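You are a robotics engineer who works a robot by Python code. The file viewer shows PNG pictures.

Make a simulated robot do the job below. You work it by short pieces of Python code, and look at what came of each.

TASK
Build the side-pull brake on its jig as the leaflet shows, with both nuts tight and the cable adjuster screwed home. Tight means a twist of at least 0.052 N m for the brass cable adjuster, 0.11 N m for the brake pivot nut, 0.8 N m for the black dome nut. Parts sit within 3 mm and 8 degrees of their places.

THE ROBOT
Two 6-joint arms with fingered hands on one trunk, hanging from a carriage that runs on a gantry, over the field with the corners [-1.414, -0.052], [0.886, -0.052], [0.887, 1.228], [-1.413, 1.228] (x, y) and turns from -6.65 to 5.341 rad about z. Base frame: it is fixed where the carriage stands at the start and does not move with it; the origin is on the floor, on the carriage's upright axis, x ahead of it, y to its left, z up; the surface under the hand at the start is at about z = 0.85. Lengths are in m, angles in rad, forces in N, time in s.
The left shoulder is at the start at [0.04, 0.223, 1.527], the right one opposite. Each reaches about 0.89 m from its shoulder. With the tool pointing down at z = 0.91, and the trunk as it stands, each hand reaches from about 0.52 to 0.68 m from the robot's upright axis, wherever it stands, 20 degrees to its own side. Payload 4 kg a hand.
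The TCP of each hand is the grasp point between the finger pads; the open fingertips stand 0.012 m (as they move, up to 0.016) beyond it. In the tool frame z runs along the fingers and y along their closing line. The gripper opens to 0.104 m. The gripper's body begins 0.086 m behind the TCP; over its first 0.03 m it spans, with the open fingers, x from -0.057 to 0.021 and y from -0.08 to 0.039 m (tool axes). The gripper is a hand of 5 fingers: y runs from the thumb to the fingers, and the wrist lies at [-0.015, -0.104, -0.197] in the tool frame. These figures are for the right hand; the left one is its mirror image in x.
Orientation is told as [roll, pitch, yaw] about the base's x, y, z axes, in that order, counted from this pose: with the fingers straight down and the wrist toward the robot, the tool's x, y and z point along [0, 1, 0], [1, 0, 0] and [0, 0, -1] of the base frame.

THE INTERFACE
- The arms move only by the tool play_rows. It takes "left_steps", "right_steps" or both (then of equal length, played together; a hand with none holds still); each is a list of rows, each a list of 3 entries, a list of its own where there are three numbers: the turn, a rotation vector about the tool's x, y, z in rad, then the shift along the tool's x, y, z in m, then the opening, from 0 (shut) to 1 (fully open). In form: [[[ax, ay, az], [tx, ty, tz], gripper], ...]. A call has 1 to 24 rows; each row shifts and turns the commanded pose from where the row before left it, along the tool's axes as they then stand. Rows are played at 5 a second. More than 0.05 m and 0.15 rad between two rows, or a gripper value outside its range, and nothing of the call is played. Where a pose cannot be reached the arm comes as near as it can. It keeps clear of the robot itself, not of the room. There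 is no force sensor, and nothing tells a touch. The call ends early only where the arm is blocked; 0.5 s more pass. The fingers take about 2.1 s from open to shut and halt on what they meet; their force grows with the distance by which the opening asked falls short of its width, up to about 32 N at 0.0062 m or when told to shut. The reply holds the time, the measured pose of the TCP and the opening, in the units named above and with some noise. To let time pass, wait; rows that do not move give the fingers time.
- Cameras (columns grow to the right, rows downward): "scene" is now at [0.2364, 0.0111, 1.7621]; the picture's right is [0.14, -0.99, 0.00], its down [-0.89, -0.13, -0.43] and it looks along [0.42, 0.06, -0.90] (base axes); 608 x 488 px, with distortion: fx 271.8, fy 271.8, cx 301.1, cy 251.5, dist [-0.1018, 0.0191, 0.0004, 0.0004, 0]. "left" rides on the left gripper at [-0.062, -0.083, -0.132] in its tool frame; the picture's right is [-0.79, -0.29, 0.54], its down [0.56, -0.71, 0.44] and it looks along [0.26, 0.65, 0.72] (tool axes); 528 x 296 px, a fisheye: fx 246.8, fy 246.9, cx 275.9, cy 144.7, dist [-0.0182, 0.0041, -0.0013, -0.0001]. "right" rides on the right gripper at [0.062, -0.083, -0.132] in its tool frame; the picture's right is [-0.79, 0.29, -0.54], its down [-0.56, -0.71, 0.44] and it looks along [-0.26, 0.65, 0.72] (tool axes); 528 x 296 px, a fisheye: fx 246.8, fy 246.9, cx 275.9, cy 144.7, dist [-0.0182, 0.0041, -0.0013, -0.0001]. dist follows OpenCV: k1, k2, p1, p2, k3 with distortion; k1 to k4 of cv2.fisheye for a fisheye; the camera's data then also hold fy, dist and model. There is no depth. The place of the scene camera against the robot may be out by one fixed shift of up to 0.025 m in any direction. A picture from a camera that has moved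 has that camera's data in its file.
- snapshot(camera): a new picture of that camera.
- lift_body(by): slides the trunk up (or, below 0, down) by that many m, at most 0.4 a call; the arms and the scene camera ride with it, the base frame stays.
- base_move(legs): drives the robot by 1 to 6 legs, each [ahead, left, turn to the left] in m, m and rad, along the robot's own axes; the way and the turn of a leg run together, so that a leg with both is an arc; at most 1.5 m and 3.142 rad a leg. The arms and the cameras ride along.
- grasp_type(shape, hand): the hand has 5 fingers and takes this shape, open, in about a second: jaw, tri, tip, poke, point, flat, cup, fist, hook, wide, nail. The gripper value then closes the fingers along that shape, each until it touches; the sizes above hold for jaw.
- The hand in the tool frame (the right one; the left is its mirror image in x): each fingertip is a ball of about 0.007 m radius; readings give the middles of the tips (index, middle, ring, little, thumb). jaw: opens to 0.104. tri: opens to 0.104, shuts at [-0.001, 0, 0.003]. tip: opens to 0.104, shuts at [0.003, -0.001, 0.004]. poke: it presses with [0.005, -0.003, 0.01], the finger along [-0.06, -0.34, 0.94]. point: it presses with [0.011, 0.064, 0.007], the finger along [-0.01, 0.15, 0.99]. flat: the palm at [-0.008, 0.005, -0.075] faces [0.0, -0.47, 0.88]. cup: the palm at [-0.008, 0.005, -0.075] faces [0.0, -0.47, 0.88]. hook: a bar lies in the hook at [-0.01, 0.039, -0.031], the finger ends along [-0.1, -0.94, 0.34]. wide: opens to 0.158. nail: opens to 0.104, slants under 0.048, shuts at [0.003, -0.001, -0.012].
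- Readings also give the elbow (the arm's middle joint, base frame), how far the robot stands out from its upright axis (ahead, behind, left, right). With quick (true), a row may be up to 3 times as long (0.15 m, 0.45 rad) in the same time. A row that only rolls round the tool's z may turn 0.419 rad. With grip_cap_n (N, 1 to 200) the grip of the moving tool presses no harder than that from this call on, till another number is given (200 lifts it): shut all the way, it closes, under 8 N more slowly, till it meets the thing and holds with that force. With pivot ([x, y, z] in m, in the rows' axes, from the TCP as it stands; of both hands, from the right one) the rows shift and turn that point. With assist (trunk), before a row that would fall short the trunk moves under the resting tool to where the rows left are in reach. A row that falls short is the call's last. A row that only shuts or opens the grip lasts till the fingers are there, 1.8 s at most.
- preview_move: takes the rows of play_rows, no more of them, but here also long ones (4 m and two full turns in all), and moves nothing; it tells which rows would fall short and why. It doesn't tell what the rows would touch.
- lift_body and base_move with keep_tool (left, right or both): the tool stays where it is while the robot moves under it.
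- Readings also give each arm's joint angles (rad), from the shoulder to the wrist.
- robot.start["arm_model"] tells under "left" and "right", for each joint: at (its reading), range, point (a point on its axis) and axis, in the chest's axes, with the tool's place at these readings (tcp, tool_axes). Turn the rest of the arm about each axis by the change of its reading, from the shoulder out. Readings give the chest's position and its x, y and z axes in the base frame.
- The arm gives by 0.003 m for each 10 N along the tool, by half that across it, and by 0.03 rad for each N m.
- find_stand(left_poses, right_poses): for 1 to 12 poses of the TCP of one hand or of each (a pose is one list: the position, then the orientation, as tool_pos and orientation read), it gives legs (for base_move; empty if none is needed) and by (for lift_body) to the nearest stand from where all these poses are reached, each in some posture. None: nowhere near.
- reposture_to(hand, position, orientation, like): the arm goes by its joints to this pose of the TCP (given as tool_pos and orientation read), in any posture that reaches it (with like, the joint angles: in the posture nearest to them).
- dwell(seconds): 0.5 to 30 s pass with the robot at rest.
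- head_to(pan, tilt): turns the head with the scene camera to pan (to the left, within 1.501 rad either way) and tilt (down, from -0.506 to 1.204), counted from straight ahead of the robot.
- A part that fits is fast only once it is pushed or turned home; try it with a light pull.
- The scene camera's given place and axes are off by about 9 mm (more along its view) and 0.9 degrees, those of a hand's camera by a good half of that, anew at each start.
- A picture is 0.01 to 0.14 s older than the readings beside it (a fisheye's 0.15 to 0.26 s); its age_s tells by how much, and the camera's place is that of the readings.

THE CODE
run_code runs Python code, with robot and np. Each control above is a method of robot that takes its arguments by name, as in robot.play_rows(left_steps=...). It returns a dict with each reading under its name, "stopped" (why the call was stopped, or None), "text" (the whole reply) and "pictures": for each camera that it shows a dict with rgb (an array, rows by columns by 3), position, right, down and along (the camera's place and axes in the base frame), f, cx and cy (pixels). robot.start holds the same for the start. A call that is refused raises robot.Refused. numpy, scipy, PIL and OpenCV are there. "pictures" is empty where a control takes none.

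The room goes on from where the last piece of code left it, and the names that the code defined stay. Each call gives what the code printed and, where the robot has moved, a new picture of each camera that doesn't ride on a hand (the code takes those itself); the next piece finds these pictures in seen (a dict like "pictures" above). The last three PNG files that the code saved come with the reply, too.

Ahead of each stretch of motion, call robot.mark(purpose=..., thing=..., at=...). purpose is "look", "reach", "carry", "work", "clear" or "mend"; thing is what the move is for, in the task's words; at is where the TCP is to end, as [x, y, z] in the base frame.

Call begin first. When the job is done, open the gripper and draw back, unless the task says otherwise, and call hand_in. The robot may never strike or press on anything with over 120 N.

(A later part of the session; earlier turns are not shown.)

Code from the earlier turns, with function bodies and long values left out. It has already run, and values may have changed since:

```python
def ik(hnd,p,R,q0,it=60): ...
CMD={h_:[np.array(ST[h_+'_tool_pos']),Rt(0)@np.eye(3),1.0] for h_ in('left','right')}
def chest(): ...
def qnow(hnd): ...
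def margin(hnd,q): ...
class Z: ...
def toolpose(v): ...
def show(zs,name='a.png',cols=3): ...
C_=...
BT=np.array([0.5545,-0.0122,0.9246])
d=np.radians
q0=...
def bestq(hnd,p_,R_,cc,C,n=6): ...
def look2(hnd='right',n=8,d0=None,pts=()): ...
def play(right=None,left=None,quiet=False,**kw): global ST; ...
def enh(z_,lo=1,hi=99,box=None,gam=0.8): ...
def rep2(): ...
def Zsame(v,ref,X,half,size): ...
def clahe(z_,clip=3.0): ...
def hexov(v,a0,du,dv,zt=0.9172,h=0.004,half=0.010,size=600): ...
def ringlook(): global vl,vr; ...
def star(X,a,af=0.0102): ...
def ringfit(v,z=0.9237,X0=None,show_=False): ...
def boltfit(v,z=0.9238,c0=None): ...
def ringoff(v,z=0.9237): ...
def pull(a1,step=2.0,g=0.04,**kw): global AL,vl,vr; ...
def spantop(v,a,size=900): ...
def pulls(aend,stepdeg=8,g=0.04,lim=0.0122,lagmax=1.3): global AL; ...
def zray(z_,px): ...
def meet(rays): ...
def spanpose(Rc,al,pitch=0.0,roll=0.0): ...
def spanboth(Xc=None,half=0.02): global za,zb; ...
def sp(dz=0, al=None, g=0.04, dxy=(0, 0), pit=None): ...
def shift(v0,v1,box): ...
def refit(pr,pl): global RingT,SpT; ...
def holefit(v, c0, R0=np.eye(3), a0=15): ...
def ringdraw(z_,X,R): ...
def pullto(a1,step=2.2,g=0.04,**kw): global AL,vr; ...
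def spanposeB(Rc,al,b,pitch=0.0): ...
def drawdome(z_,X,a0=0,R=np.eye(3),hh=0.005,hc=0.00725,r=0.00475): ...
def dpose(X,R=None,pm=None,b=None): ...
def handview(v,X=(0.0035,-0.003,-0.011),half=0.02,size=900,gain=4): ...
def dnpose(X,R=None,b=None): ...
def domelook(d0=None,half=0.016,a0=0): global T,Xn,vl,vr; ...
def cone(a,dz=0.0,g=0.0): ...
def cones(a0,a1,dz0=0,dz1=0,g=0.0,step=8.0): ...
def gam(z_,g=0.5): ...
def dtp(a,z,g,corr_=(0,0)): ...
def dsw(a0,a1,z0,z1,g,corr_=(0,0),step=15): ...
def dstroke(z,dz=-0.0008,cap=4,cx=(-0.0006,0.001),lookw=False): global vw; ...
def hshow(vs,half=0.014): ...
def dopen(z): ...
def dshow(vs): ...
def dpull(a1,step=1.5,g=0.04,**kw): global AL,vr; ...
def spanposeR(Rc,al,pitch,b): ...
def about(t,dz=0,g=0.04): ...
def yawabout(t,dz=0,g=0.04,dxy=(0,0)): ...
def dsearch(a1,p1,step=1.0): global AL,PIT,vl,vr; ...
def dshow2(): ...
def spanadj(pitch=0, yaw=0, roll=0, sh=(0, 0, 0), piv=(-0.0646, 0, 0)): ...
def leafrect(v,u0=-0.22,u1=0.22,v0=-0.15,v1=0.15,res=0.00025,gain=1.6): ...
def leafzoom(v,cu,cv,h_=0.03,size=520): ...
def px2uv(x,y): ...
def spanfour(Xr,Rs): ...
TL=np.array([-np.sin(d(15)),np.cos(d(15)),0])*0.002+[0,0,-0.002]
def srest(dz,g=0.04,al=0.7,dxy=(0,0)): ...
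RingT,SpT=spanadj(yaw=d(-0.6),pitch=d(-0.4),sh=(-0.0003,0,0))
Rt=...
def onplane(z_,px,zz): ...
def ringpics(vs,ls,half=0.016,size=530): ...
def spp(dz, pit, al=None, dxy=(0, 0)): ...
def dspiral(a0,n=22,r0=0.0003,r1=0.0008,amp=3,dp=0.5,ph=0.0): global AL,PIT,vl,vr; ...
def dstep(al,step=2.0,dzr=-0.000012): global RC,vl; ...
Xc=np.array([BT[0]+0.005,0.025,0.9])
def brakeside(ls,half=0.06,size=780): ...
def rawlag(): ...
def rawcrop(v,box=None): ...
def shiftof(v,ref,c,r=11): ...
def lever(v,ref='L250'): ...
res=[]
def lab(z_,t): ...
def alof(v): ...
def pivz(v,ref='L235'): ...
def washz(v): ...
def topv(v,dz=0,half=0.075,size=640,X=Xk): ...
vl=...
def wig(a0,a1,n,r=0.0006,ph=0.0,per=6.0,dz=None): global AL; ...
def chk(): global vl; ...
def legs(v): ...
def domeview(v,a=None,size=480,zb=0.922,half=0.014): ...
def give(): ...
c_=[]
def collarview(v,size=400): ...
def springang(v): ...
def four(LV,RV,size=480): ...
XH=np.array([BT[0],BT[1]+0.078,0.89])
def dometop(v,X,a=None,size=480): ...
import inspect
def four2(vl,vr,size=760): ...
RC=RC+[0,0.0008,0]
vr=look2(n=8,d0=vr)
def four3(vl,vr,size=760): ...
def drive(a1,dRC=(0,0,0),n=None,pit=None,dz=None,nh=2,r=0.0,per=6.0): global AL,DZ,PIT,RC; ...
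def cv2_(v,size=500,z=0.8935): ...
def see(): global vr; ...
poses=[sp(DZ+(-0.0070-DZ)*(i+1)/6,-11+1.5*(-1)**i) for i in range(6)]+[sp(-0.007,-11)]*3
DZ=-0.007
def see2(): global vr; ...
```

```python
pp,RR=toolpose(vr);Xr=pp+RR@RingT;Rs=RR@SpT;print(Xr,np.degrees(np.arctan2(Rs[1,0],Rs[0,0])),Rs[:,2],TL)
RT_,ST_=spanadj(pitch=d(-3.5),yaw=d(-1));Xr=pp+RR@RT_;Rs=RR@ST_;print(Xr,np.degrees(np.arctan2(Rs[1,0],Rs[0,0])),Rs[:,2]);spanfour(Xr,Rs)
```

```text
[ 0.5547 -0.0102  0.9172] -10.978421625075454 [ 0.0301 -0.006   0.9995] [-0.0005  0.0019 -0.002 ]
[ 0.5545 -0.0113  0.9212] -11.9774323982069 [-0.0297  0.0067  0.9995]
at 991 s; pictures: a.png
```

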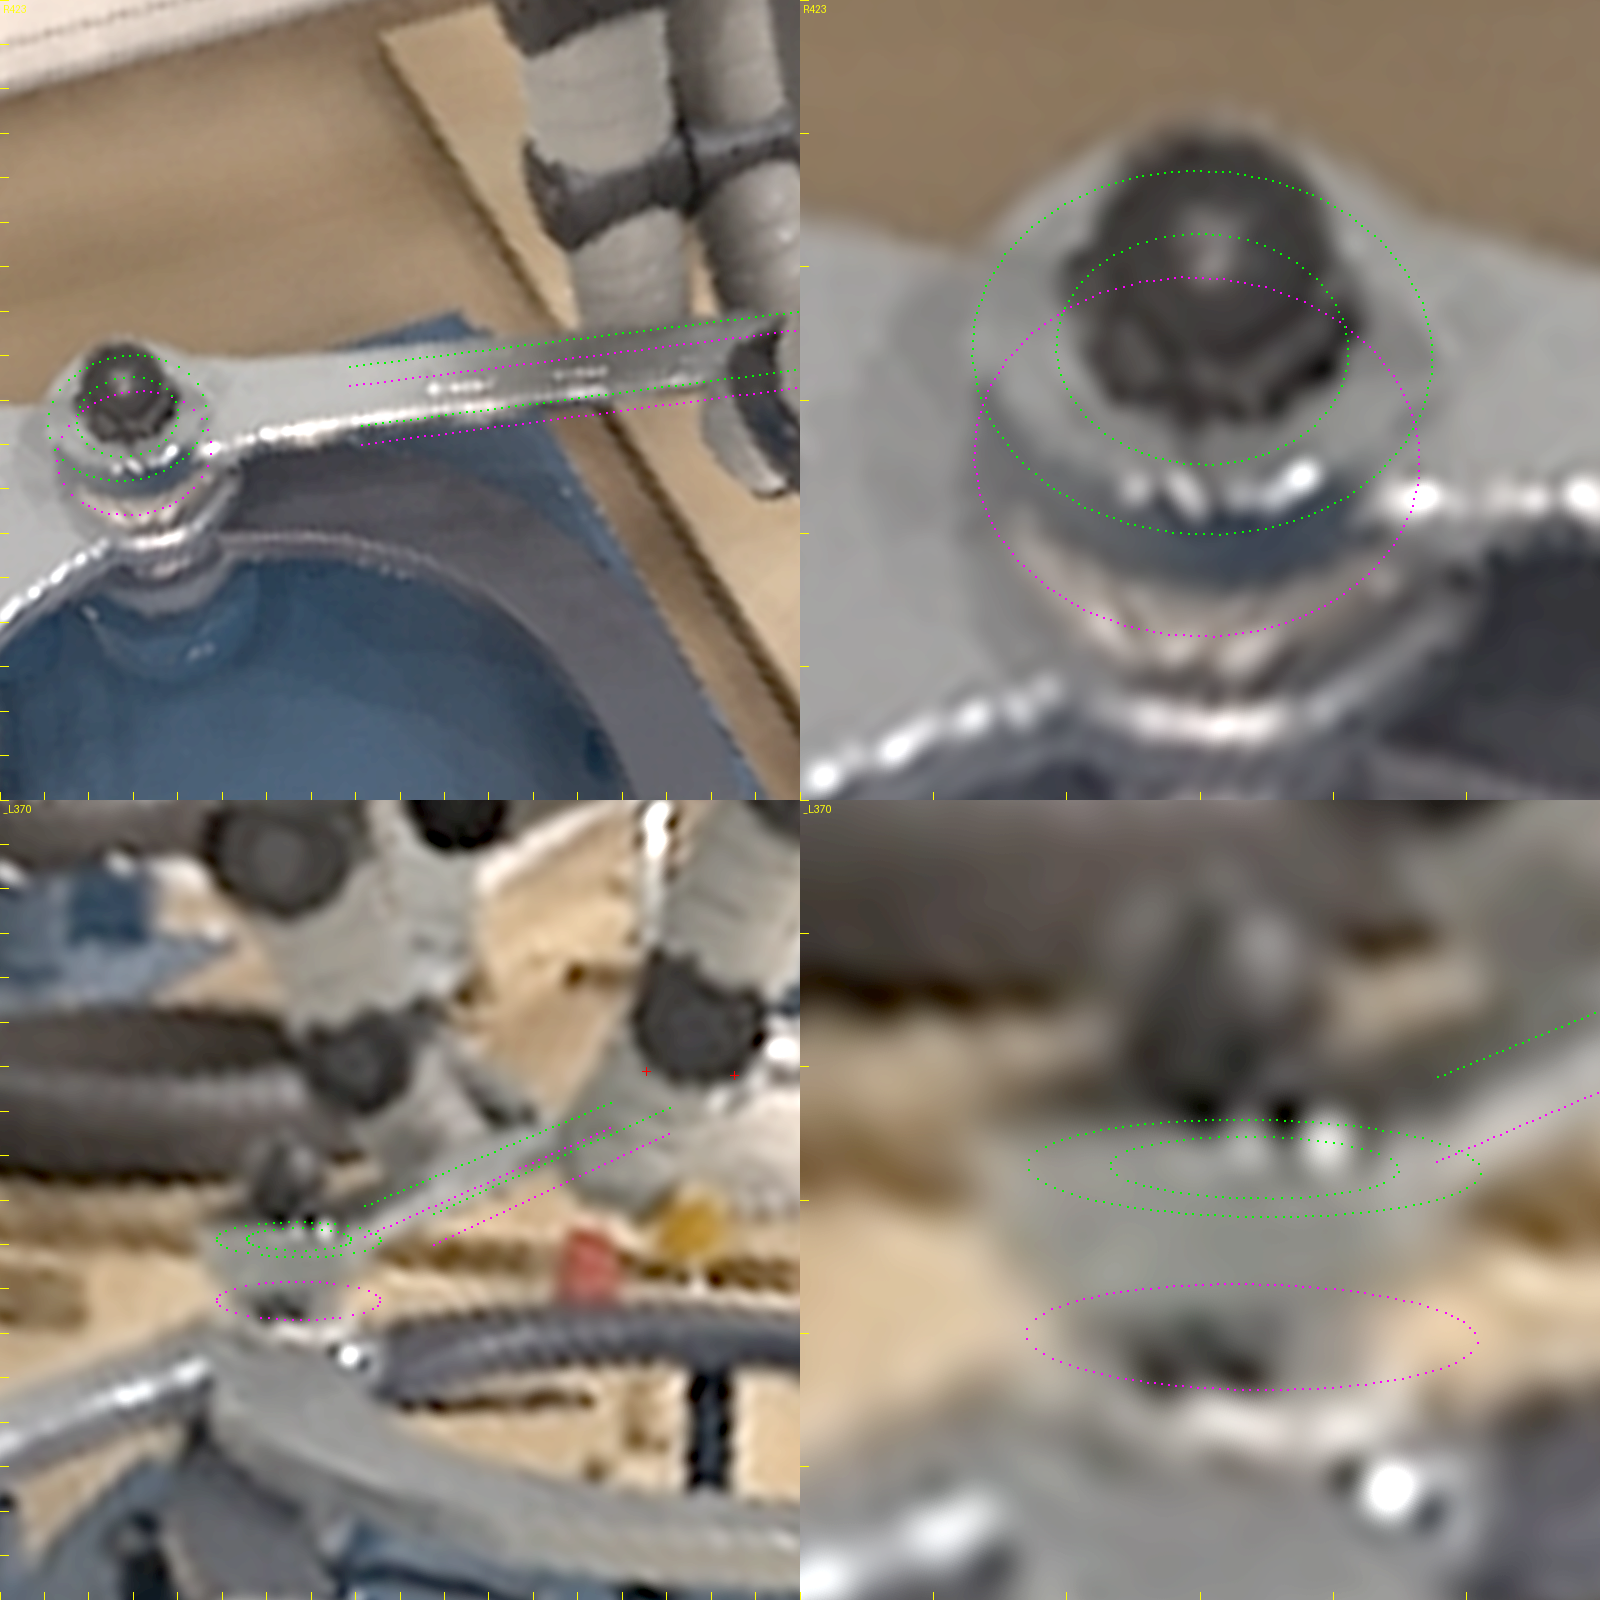

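```python
RC=np.array([0.5546,-0.0114,0.9209]);PIT=d(2.5)
poses=[sp(-0.0055,-14),sp(-0.004,-17),sp(-0.004,-20),sp(-0.0045,-22),sp(-0.005,-19),sp(-0.0055,-22),sp(-0.006,-19.5)]+[sp(-0.006,-20.5)]*3
play(right=poses,quiet=True);AL=-20.5;DZ=-0.006
see2()
```

```text
-20.5 (-0.3, 0.6) [(3.0, 2.9, 0.74), (0.7, 1.1, 0.79)] [ 0.0113  0.0085 -0.0104]
R424 ['scr_bl', 'scr_fl'] delta [-0.1  0.4 -0.3 -0.9 -0.6 -0.5] tool-cmd [ 3.2 -1.8  2.7] [-4.1 -3.7  0.7]
    give t 0.43 r -0.28 z 2.9
at 993 s; pictures: scene, a.png
```

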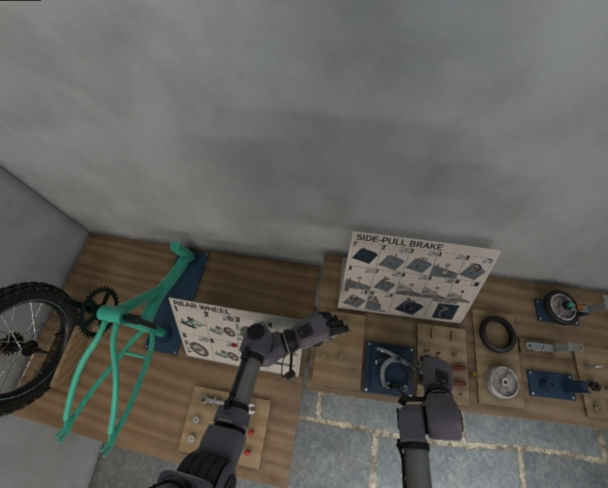

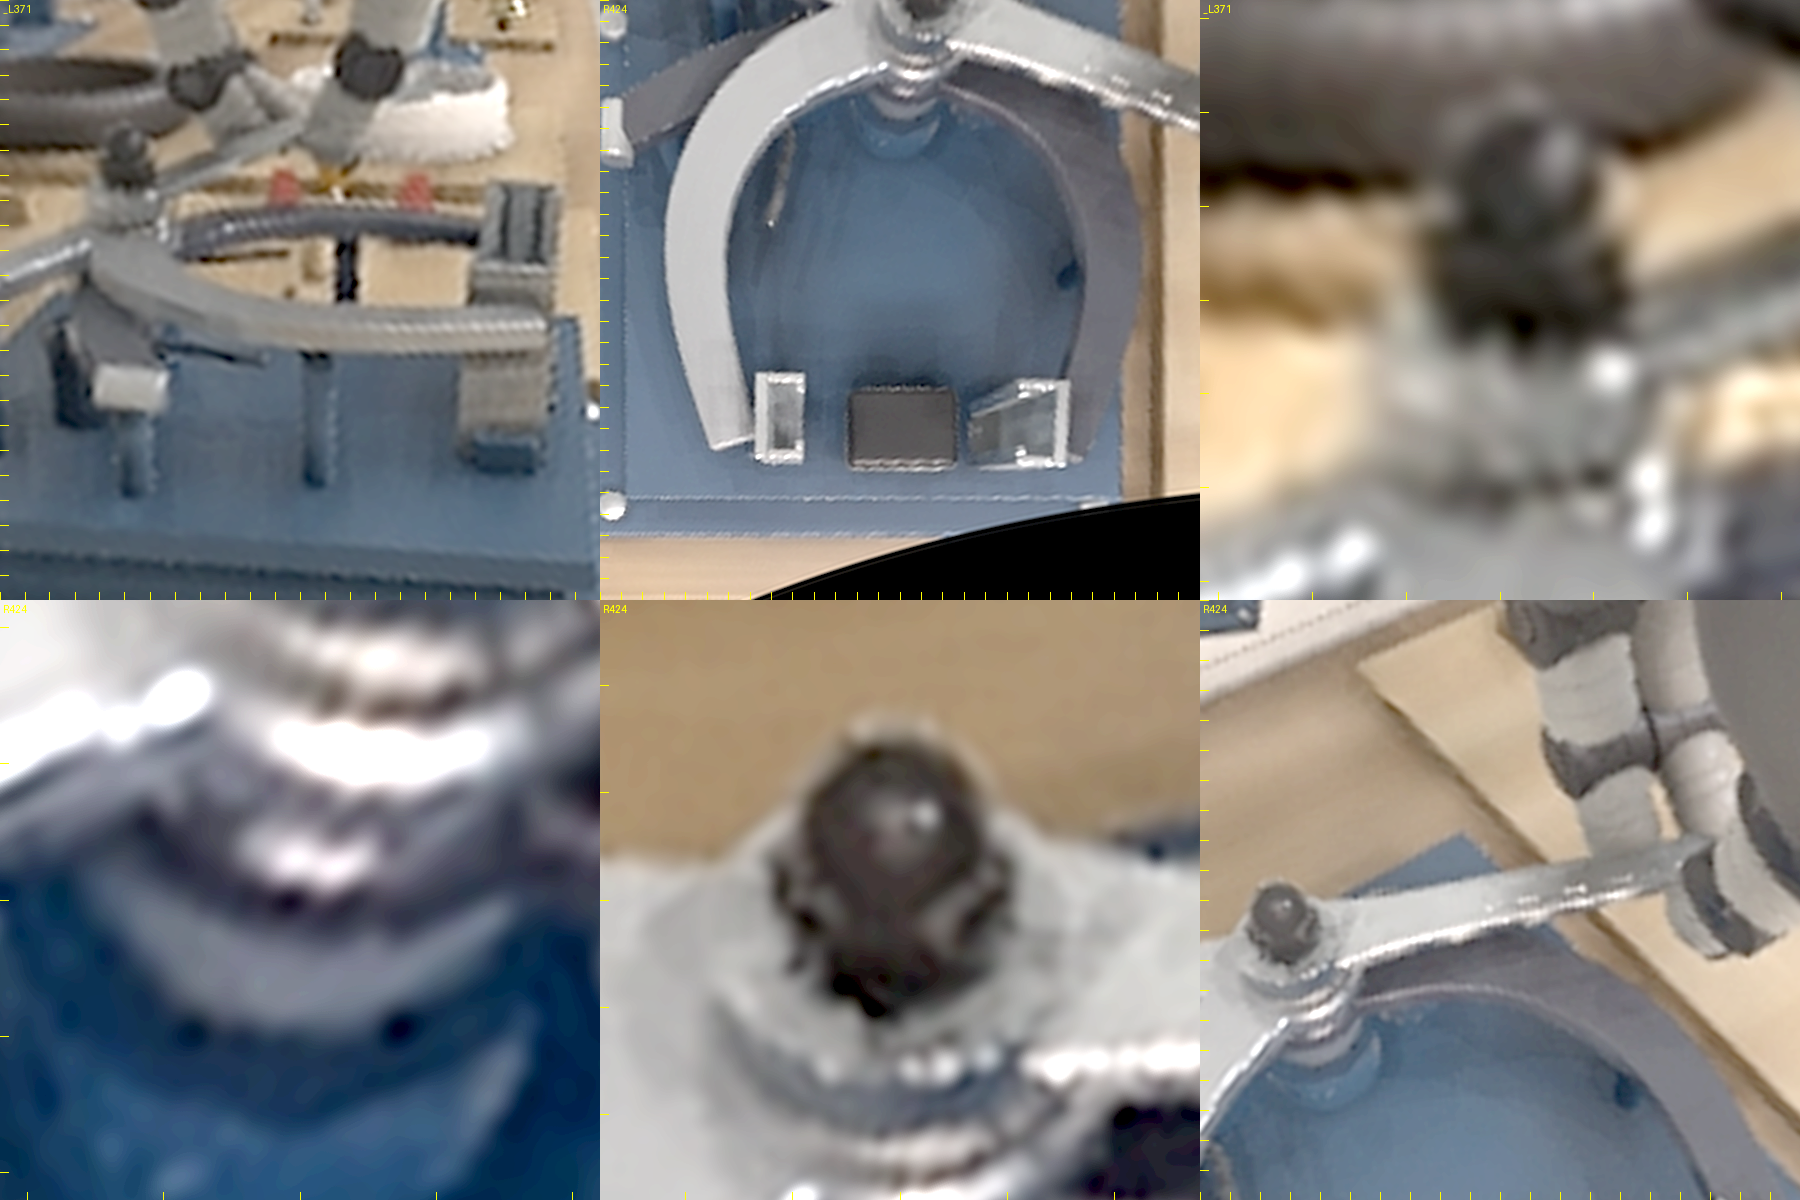

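```python
drive(-6,(0,0.001,0),n=5,dz=-0.0066);see2()
```

```text
-6 (1.0, 0.7) [(3.0, 3.3, 0.72), (0.1, 1.1, 0.57)] [ 0.0112  0.0085 -0.0104]
R425 ['scr_bl', 'scr_fl'] delta [ 0.6  0.2 -1.6 -0.2 -0.3 -0.6] tool-cmd [ 3.3 -1.5  3.7] [-2.9 -0.6  0.7]
    give t 0.63 r -1.05 z 4.0
at 995 s; pictures: scene, a.png
```

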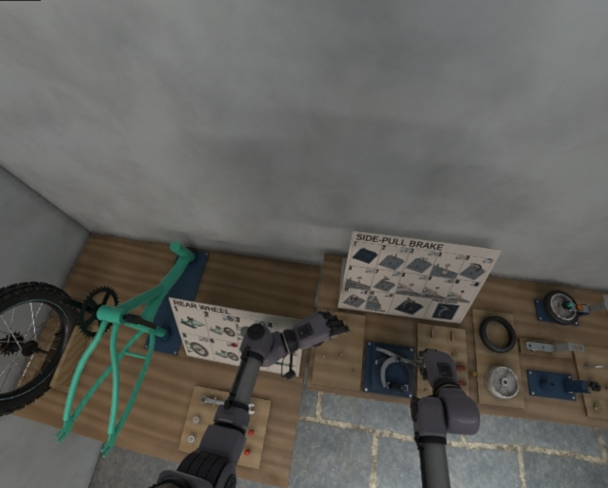

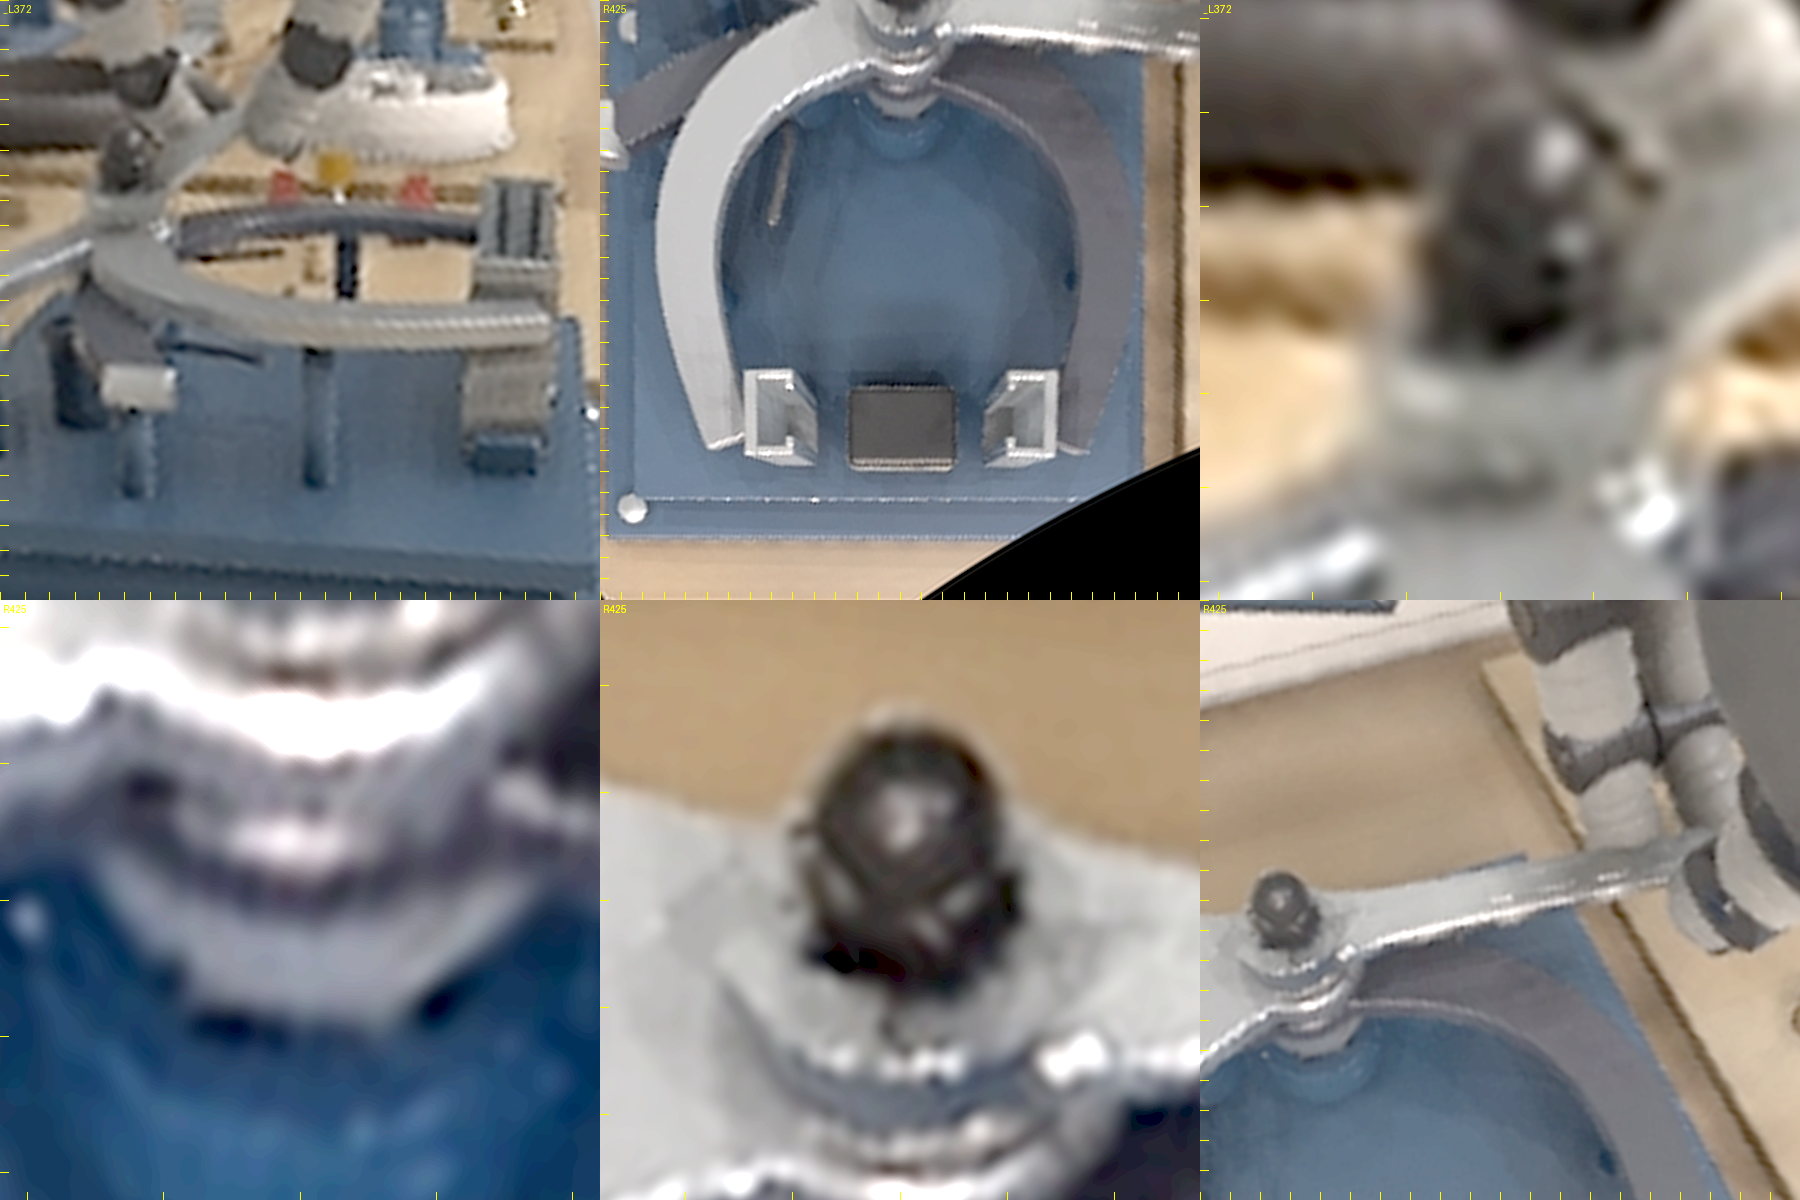

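```python
drive(3,(0,0.0005,0),n=4);see2()
```

```text
3 (2.4, 1.9) [(-0.8, 3.8, 0.81), (-0.8, 1.8, 0.65)] [ 0.0112  0.0082 -0.0104]
R426 ['scr_fl'] delta [ 0.1  0.1  0.  -0.2  0.2 -0.1] tool-cmd [3.2 0.1 3.8] [-4.7  0.4 -3.5]
    give t -0.80 r -1.29 z 3.8
at 996 s; pictures: scene, a.png
```

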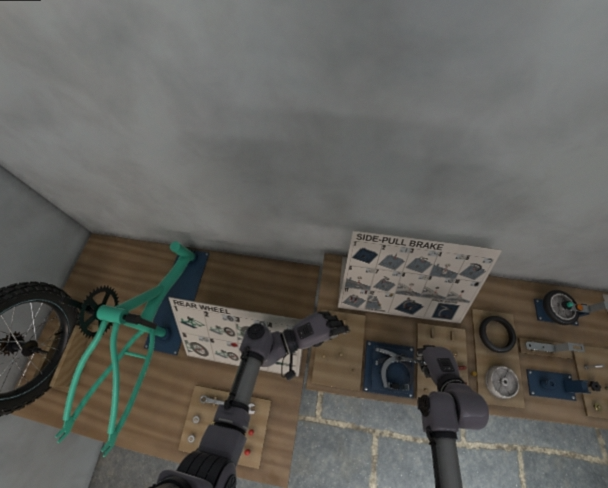

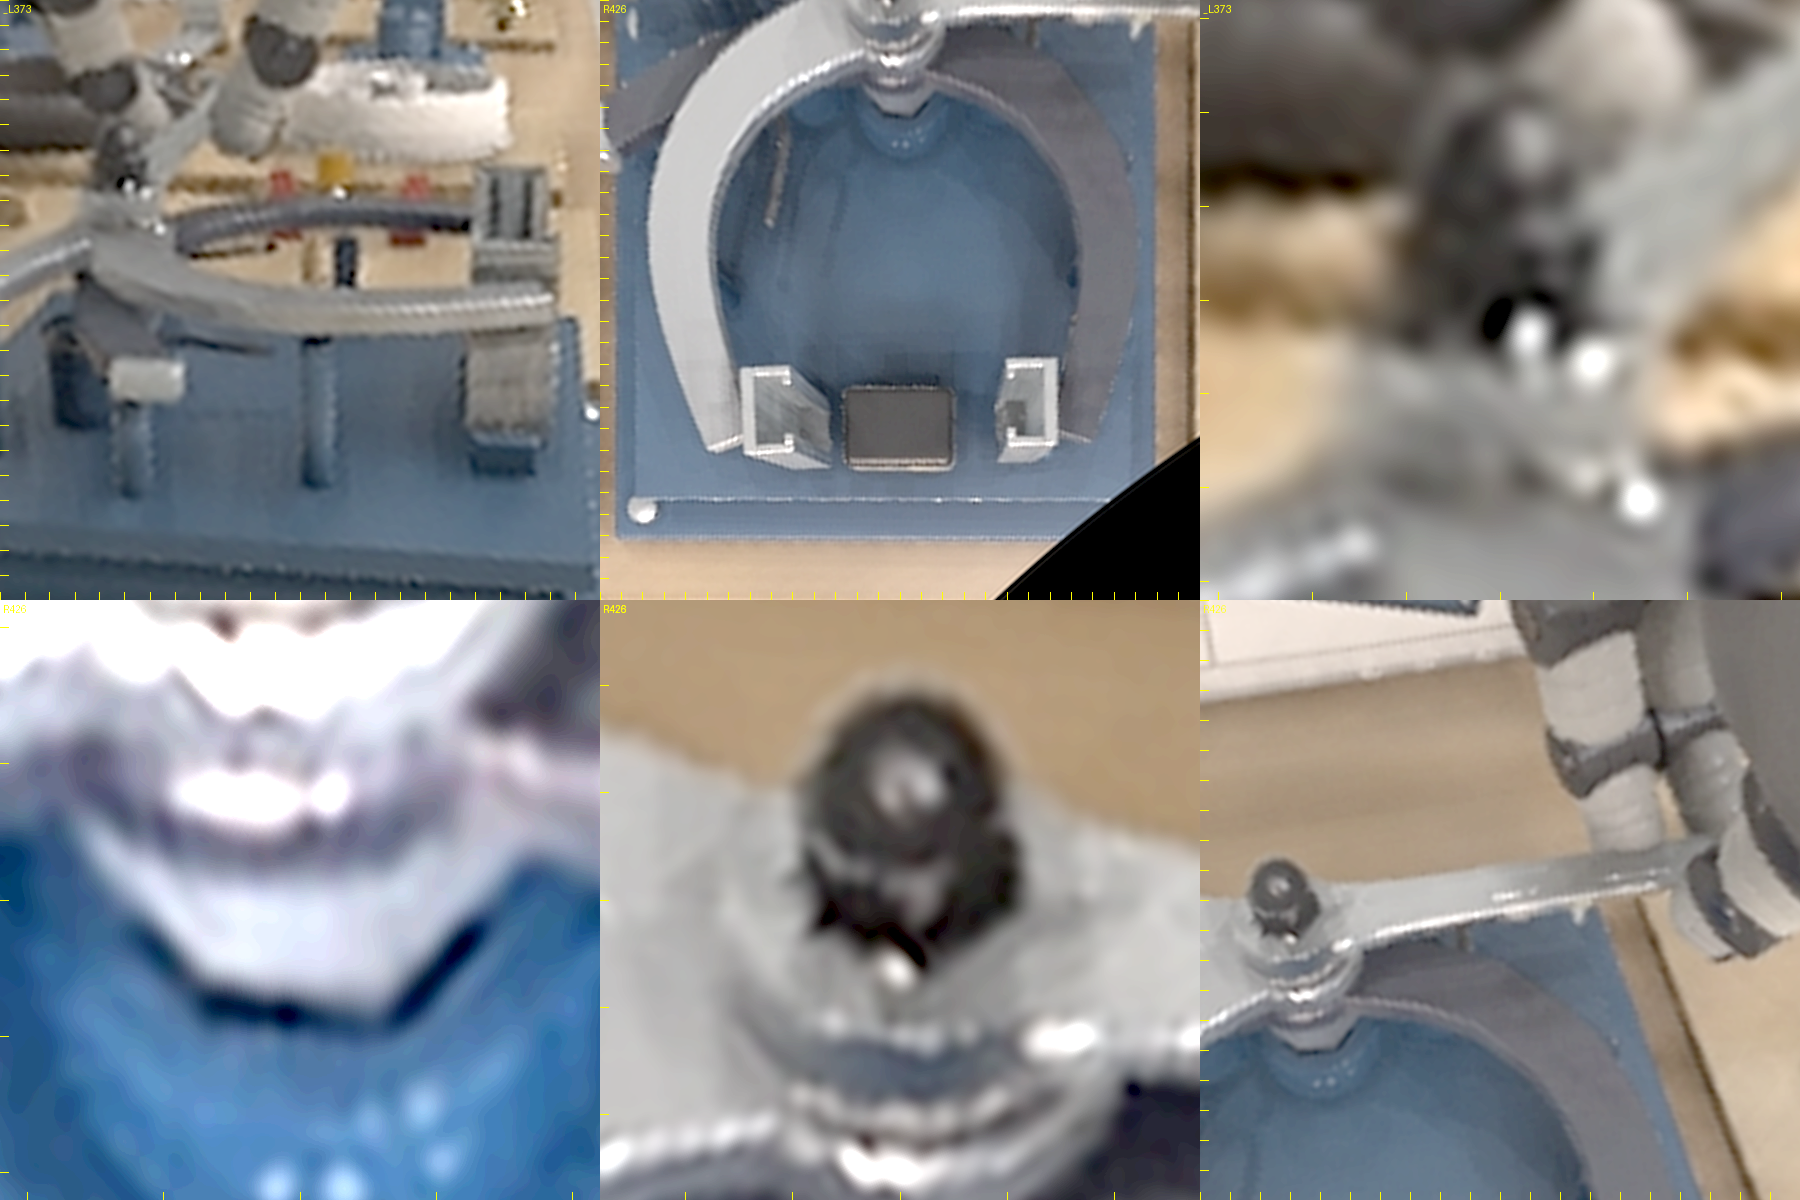

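```python
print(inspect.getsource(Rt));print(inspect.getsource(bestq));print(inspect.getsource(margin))
PK=np.array([-0.005,-0.003,0.003]);FD=np.array([0.06,-0.34,0.94])  # ball centre approx, finger direction (left)
XP=np.array([0.594,0.050,0.9145+0.007])
c_,C_=chest();res=[]
camT=np.array([-0.062,-0.083,-0.132]);camA=np.array([0.26,0.65,0.72])
q0=qnow('left')
for yaw in range(-200,-39,15):
  for tilt in range(-15,61,15):
    for side in range(-45,46,15):
        R=Rt(d(yaw),d(tilt),d(side));f=R@FD
        if f[2]>-0.6:continue
        p=XP-R@PK;q,e=ik('left',C_.T@(p-c_),C_.T@R,q0)
        if e>0.001:continue
        m=margin('left',q);cam=p+R@camT;w=p+R@[0.015,-0.104,-0.197]
        v=BT-[0,0,0.02]-cam;ang=np.degrees(np.arccos(v@R@camA/np.linalg.norm(v)))
        res.append((round(m,2),yaw,tilt,side,f.round(2),cam.round(3),w.round(2),round(ang),q.round(2)))
res.sort(key=lambda r:-r[0])
print(len(res))
for r in res[:30]:print(r)
```

```text
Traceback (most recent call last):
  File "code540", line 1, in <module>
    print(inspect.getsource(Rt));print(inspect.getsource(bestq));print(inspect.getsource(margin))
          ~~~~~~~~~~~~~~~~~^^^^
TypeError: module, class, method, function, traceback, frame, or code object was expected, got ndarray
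at 996 s; pictures: none, as the robot has not moved
```

```python
import linecache,re
L=linecache.getlines('code9');i=[k for k,l in enumerate(L) if l.startswith('def Rt(')][0];j=i+1
while j<len(L) and L[j].startswith(' '):j+=1
src=''.join(L[i:j]);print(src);exec(src)
PK=np.array([-0.005,-0.003,0.003]);FD=np.array([0.06,-0.34,0.94])  # ball centre approx, finger direction (left)
XP=np.array([0.594,0.050,0.9145+0.007])
c_,C_=chest();res=[]
camT=np.array([-0.062,-0.083,-0.132]);camA=np.array([0.26,0.65,0.72])
q0=qnow('left');print(q0,margin('left',q0))
for yaw in range(-200,-39,15):
  for tilt in range(-15,61,15):
    for side in range(-45,46,15):
        R=Rt(d(yaw),d(tilt),d(side));f=R@FD
        if f[2]>-0.6:continue
        p=XP-R@PK;q,e=ik('left',C_.T@(p-c_),C_.T@R,q0)
        if e>0.001:continue
        m=margin('left',q);cam=p+R@camT;w=p+R@[0.015,-0.104,-0.197]
        v=BT-[0,0,0.02]-cam;ang=np.degrees(np.arccos(v@R@camA/np.linalg.norm(v)))
        res.append((round(m,2),yaw,tilt,side,f.round(2),cam.round(3),w.round(2),round(ang),q.round(2)))
res.sort(key=lambda r:-r[0])
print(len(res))
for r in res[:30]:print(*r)
```

```text
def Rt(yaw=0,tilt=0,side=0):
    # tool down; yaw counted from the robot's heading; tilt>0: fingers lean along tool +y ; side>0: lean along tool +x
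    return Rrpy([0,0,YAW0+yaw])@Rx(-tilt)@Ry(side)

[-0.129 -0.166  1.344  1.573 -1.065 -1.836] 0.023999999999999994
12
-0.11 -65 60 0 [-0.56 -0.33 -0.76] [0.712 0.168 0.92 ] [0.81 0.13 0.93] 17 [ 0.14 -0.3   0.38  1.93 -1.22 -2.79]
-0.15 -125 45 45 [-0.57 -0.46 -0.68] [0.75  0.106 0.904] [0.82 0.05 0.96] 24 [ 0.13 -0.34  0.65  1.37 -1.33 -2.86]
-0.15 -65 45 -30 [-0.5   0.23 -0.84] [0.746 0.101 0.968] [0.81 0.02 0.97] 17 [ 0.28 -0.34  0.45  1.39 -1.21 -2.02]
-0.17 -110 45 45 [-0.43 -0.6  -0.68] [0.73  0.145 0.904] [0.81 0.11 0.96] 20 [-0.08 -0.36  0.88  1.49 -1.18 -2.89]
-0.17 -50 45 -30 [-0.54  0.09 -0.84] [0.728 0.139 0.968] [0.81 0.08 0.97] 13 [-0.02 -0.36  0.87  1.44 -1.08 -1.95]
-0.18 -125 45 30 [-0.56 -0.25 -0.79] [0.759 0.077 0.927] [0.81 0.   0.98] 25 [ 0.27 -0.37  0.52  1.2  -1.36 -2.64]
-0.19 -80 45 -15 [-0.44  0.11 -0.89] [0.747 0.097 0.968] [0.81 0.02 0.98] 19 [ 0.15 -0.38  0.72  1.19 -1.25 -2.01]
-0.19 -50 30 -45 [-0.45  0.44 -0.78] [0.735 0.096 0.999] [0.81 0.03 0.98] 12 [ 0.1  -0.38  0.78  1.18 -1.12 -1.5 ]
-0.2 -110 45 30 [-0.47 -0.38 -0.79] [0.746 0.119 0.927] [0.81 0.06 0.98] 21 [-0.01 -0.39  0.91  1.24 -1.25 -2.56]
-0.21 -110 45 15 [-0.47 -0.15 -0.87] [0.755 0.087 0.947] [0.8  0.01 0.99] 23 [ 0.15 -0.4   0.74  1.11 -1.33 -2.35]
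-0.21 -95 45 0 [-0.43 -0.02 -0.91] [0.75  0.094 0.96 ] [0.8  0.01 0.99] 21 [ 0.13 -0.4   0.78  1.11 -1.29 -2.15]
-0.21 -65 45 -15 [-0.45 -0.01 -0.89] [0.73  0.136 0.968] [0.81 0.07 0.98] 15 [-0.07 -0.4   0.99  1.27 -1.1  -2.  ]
at 996 s; pictures: none, as the robot has not moved
```

```python
ROL=0.0
def sp(dz=0,al=None,g=0.04,dxy=(0,0),pit=None,rol=None):
    pit=PIT if pit is None else pit;a=d(AL if al is None else al);rol=ROL if rol is None else rol
    return spanpose(RC+[dxy[0],dxy[1],dz-0.066*np.sin(pit)],a,pit,rol)+(g,)
def drive(a1,dRC=(0,0,0),n=None,pit=None,dz=None,rol=None,nh=2,r=0.0,per=6.0):
    global AL,RC,PIT,DZ,ROL
    n=n or max(2,int(np.ceil(abs(a1-AL)/2.5)));p1=PIT if pit is None else d(pit);z1=DZ if dz is None else dz;r1=ROL if rol is None else d(rol);dRC=np.array(dRC,float)
    poses=[]
    for i in range(n):
        f=(i+1)/n;w_=r*np.array([np.cos(2*np.pi*i/per),np.sin(2*np.pi*i/per)]) if i<n-1 else np.zeros(2)
        poses.append(sp(DZ+(z1-DZ)*f+dRC[2]*f,AL+(a1-AL)*f,dxy=dRC[:2]*f+w_,pit=PIT+(p1-PIT)*f,rol=ROL+(r1-ROL)*f))
    play(right=poses+[poses[-1]]*nh,quiet=True);AL=a1;RC=RC+dRC;PIT=p1;DZ=z1;ROL=r1
print(RC)
drive(10,(-0.0008,0.0085,0),n=5,rol=-4,dz=-0.0075);see2()
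```

```text
[ 0.5546 -0.0099  0.9209]
10 (2.5, 1.9) [(-0.2, 3.9, 0.81), (-0.6, 1.8, 0.61)] [ 0.0131  0.0082 -0.0092]
R427 ['scr_br', 'scr_fl'] delta [-0.2  0.1  0.2  0.2 -1.  -1.2] tool-cmd [ 4.3 -0.8  3.3] [-2.7 -3.9  1. ]
    give t -0.38 r -0.45 z 3.9
at 998 s; pictures: scene, a.png
```

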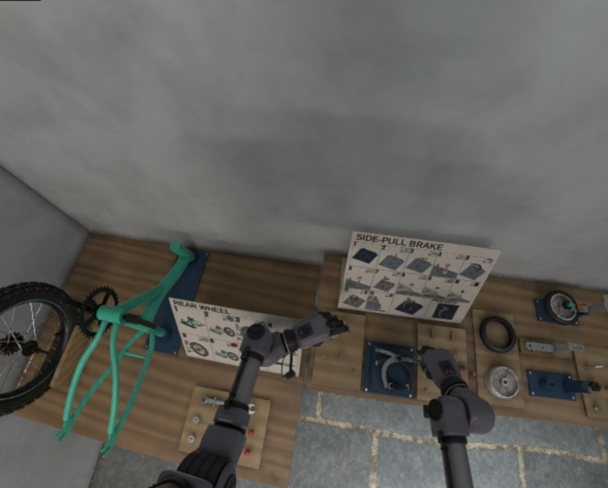

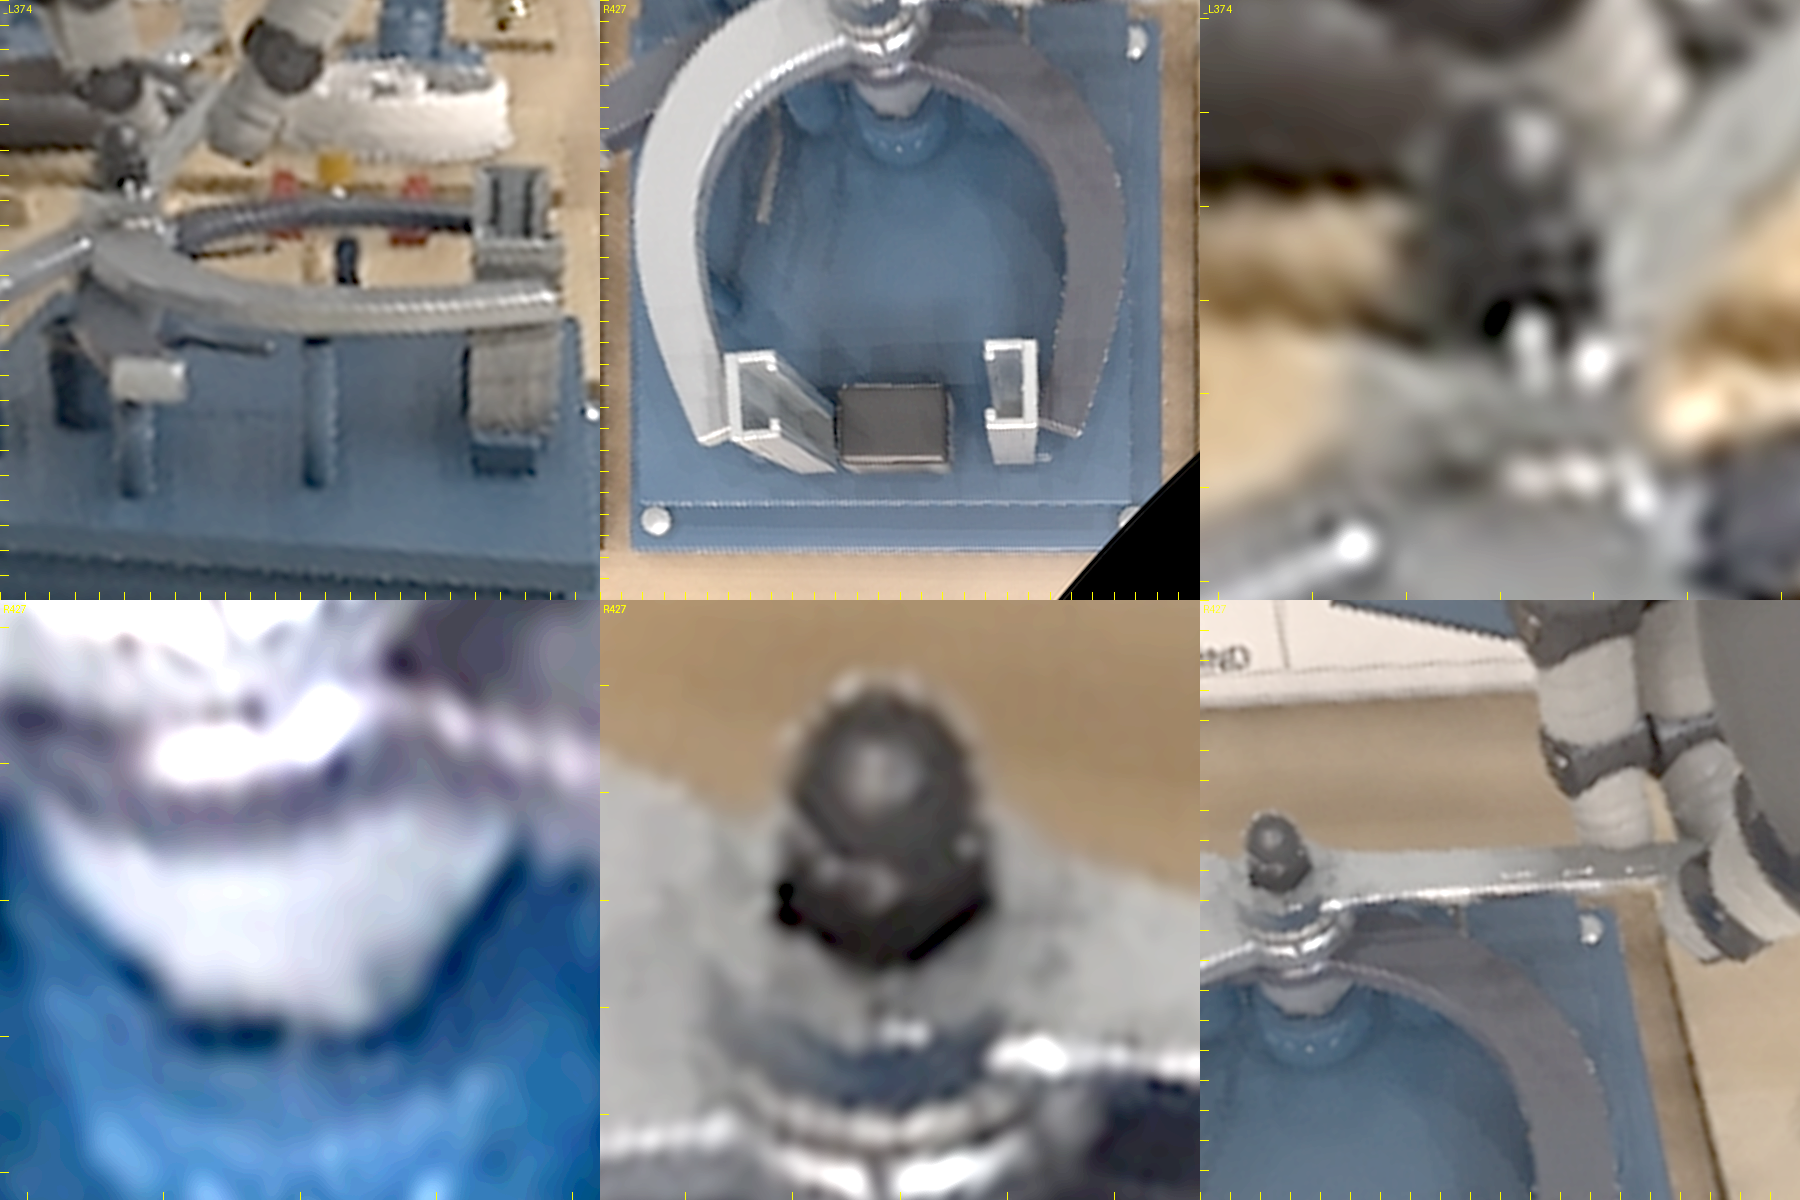

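```python
drive(11.3,(0,0,0),n=2);see2()
```

```text
11.3 (2.6, 1.7) [(0.0, 3.9, 0.78), (-0.7, 2.1, 0.64)] [ 0.0131  0.0078 -0.0092]
R428 ['scr_br', 'scr_fl'] delta [-0.1  0.3  0.5 -0.1 -0.3 -1. ] tool-cmd [ 3.7 -0.3  3.1] [ 0.3 -3.4 -2.2]
    give t -0.61 r -0.94 z 3.6
at 999 s; pictures: scene, a.png
```

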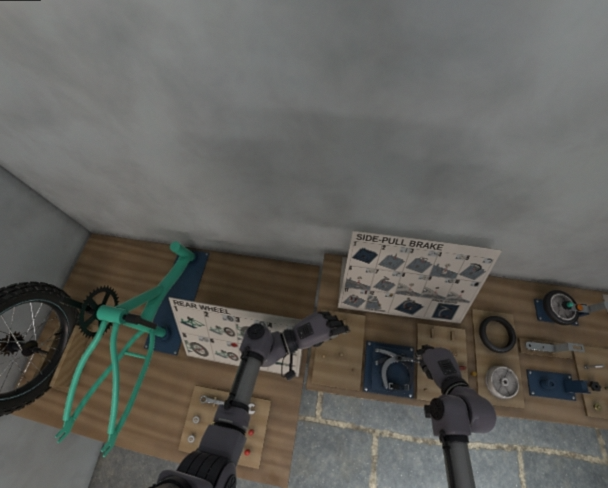

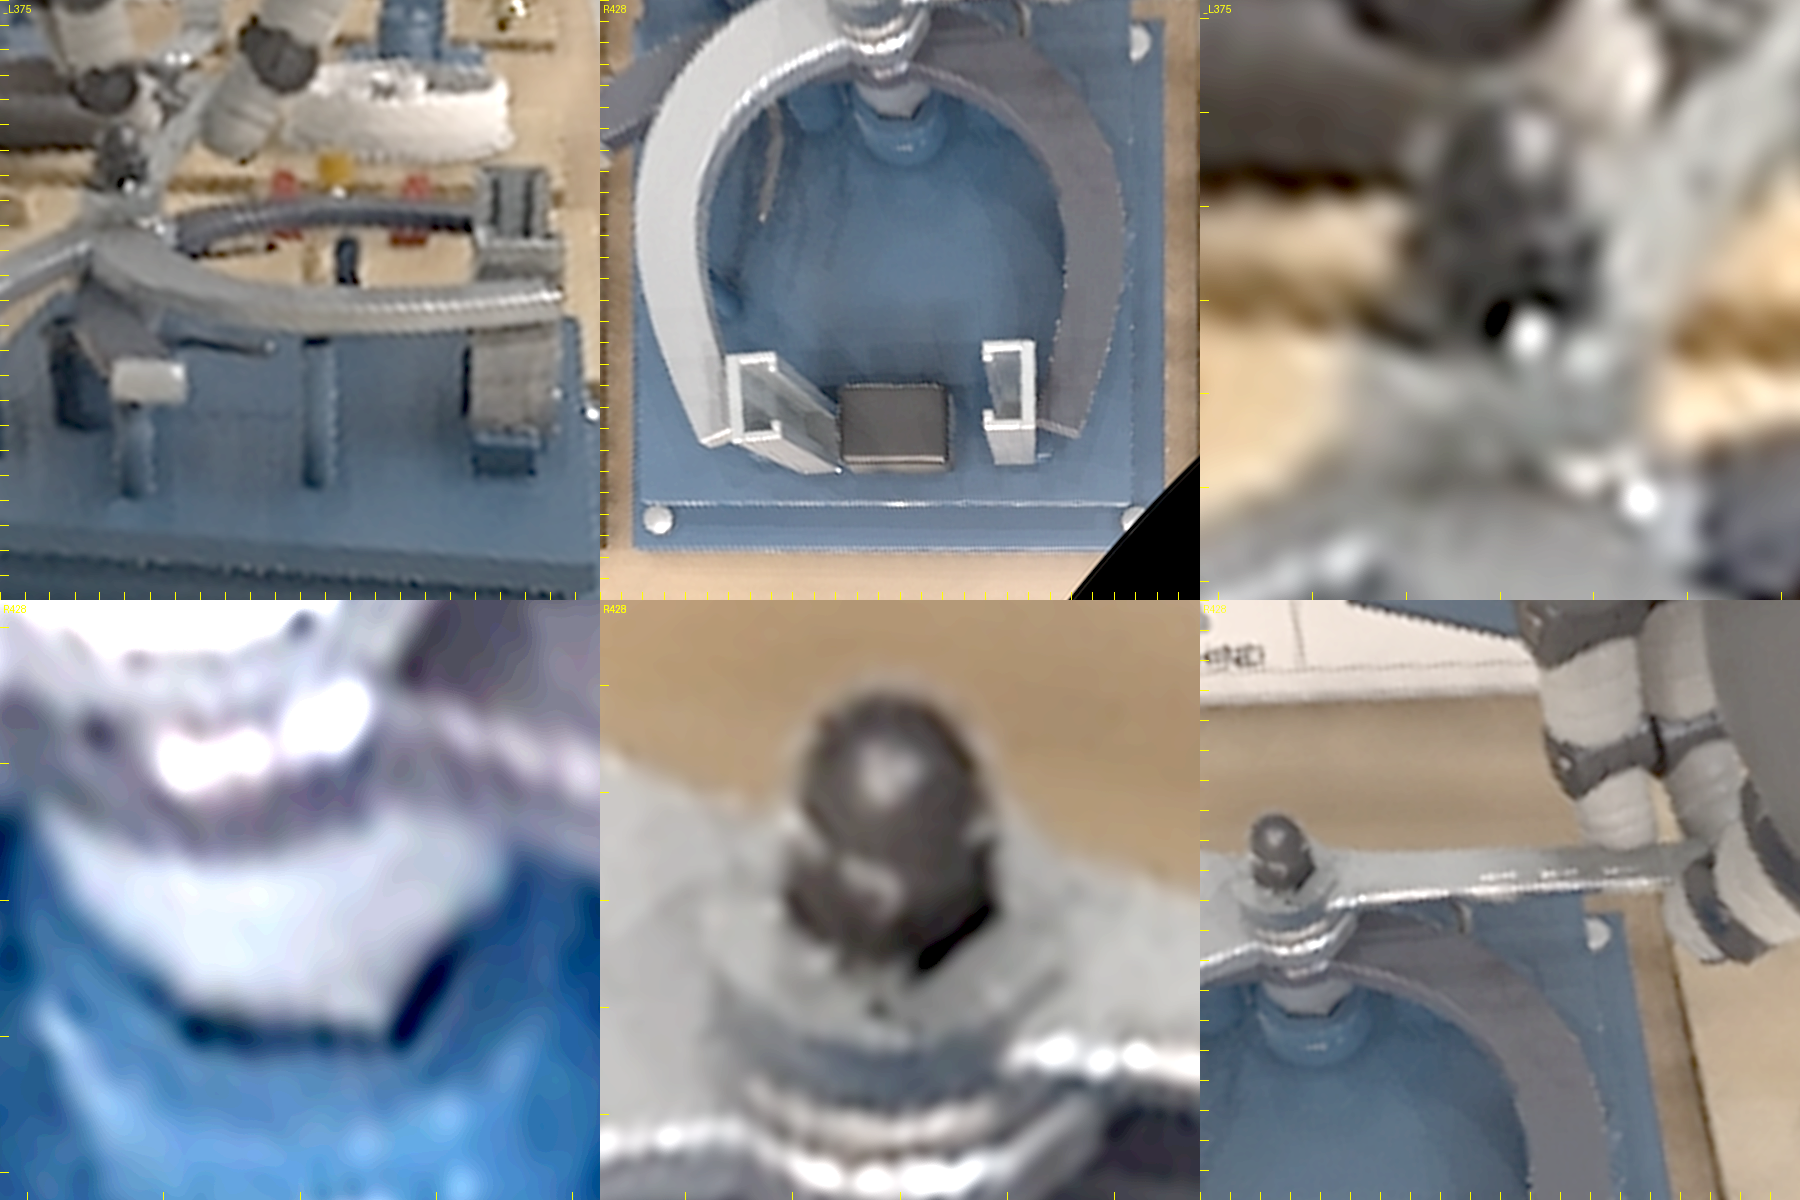

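```python
drive(14.3,(-0.0004,0,0),n=3);see2()
```

```text
14.3 (2.6, 1.7) [(0.0, 3.9, 0.75), (-0.6, 0.6, 0.53)] [ 0.0131  0.0078 -0.0092]
R429 ['scr_br', 'scr_fl'] delta [-0.2 -0.1 -0.2  0.4 -0.9 -0.8] tool-cmd [ 3.8 -0.5  2.7] [-1.  -0.8  4. ]
    give t -0.71 r -0.97 z 3.1
at 1000 s; pictures: scene, a.png
```

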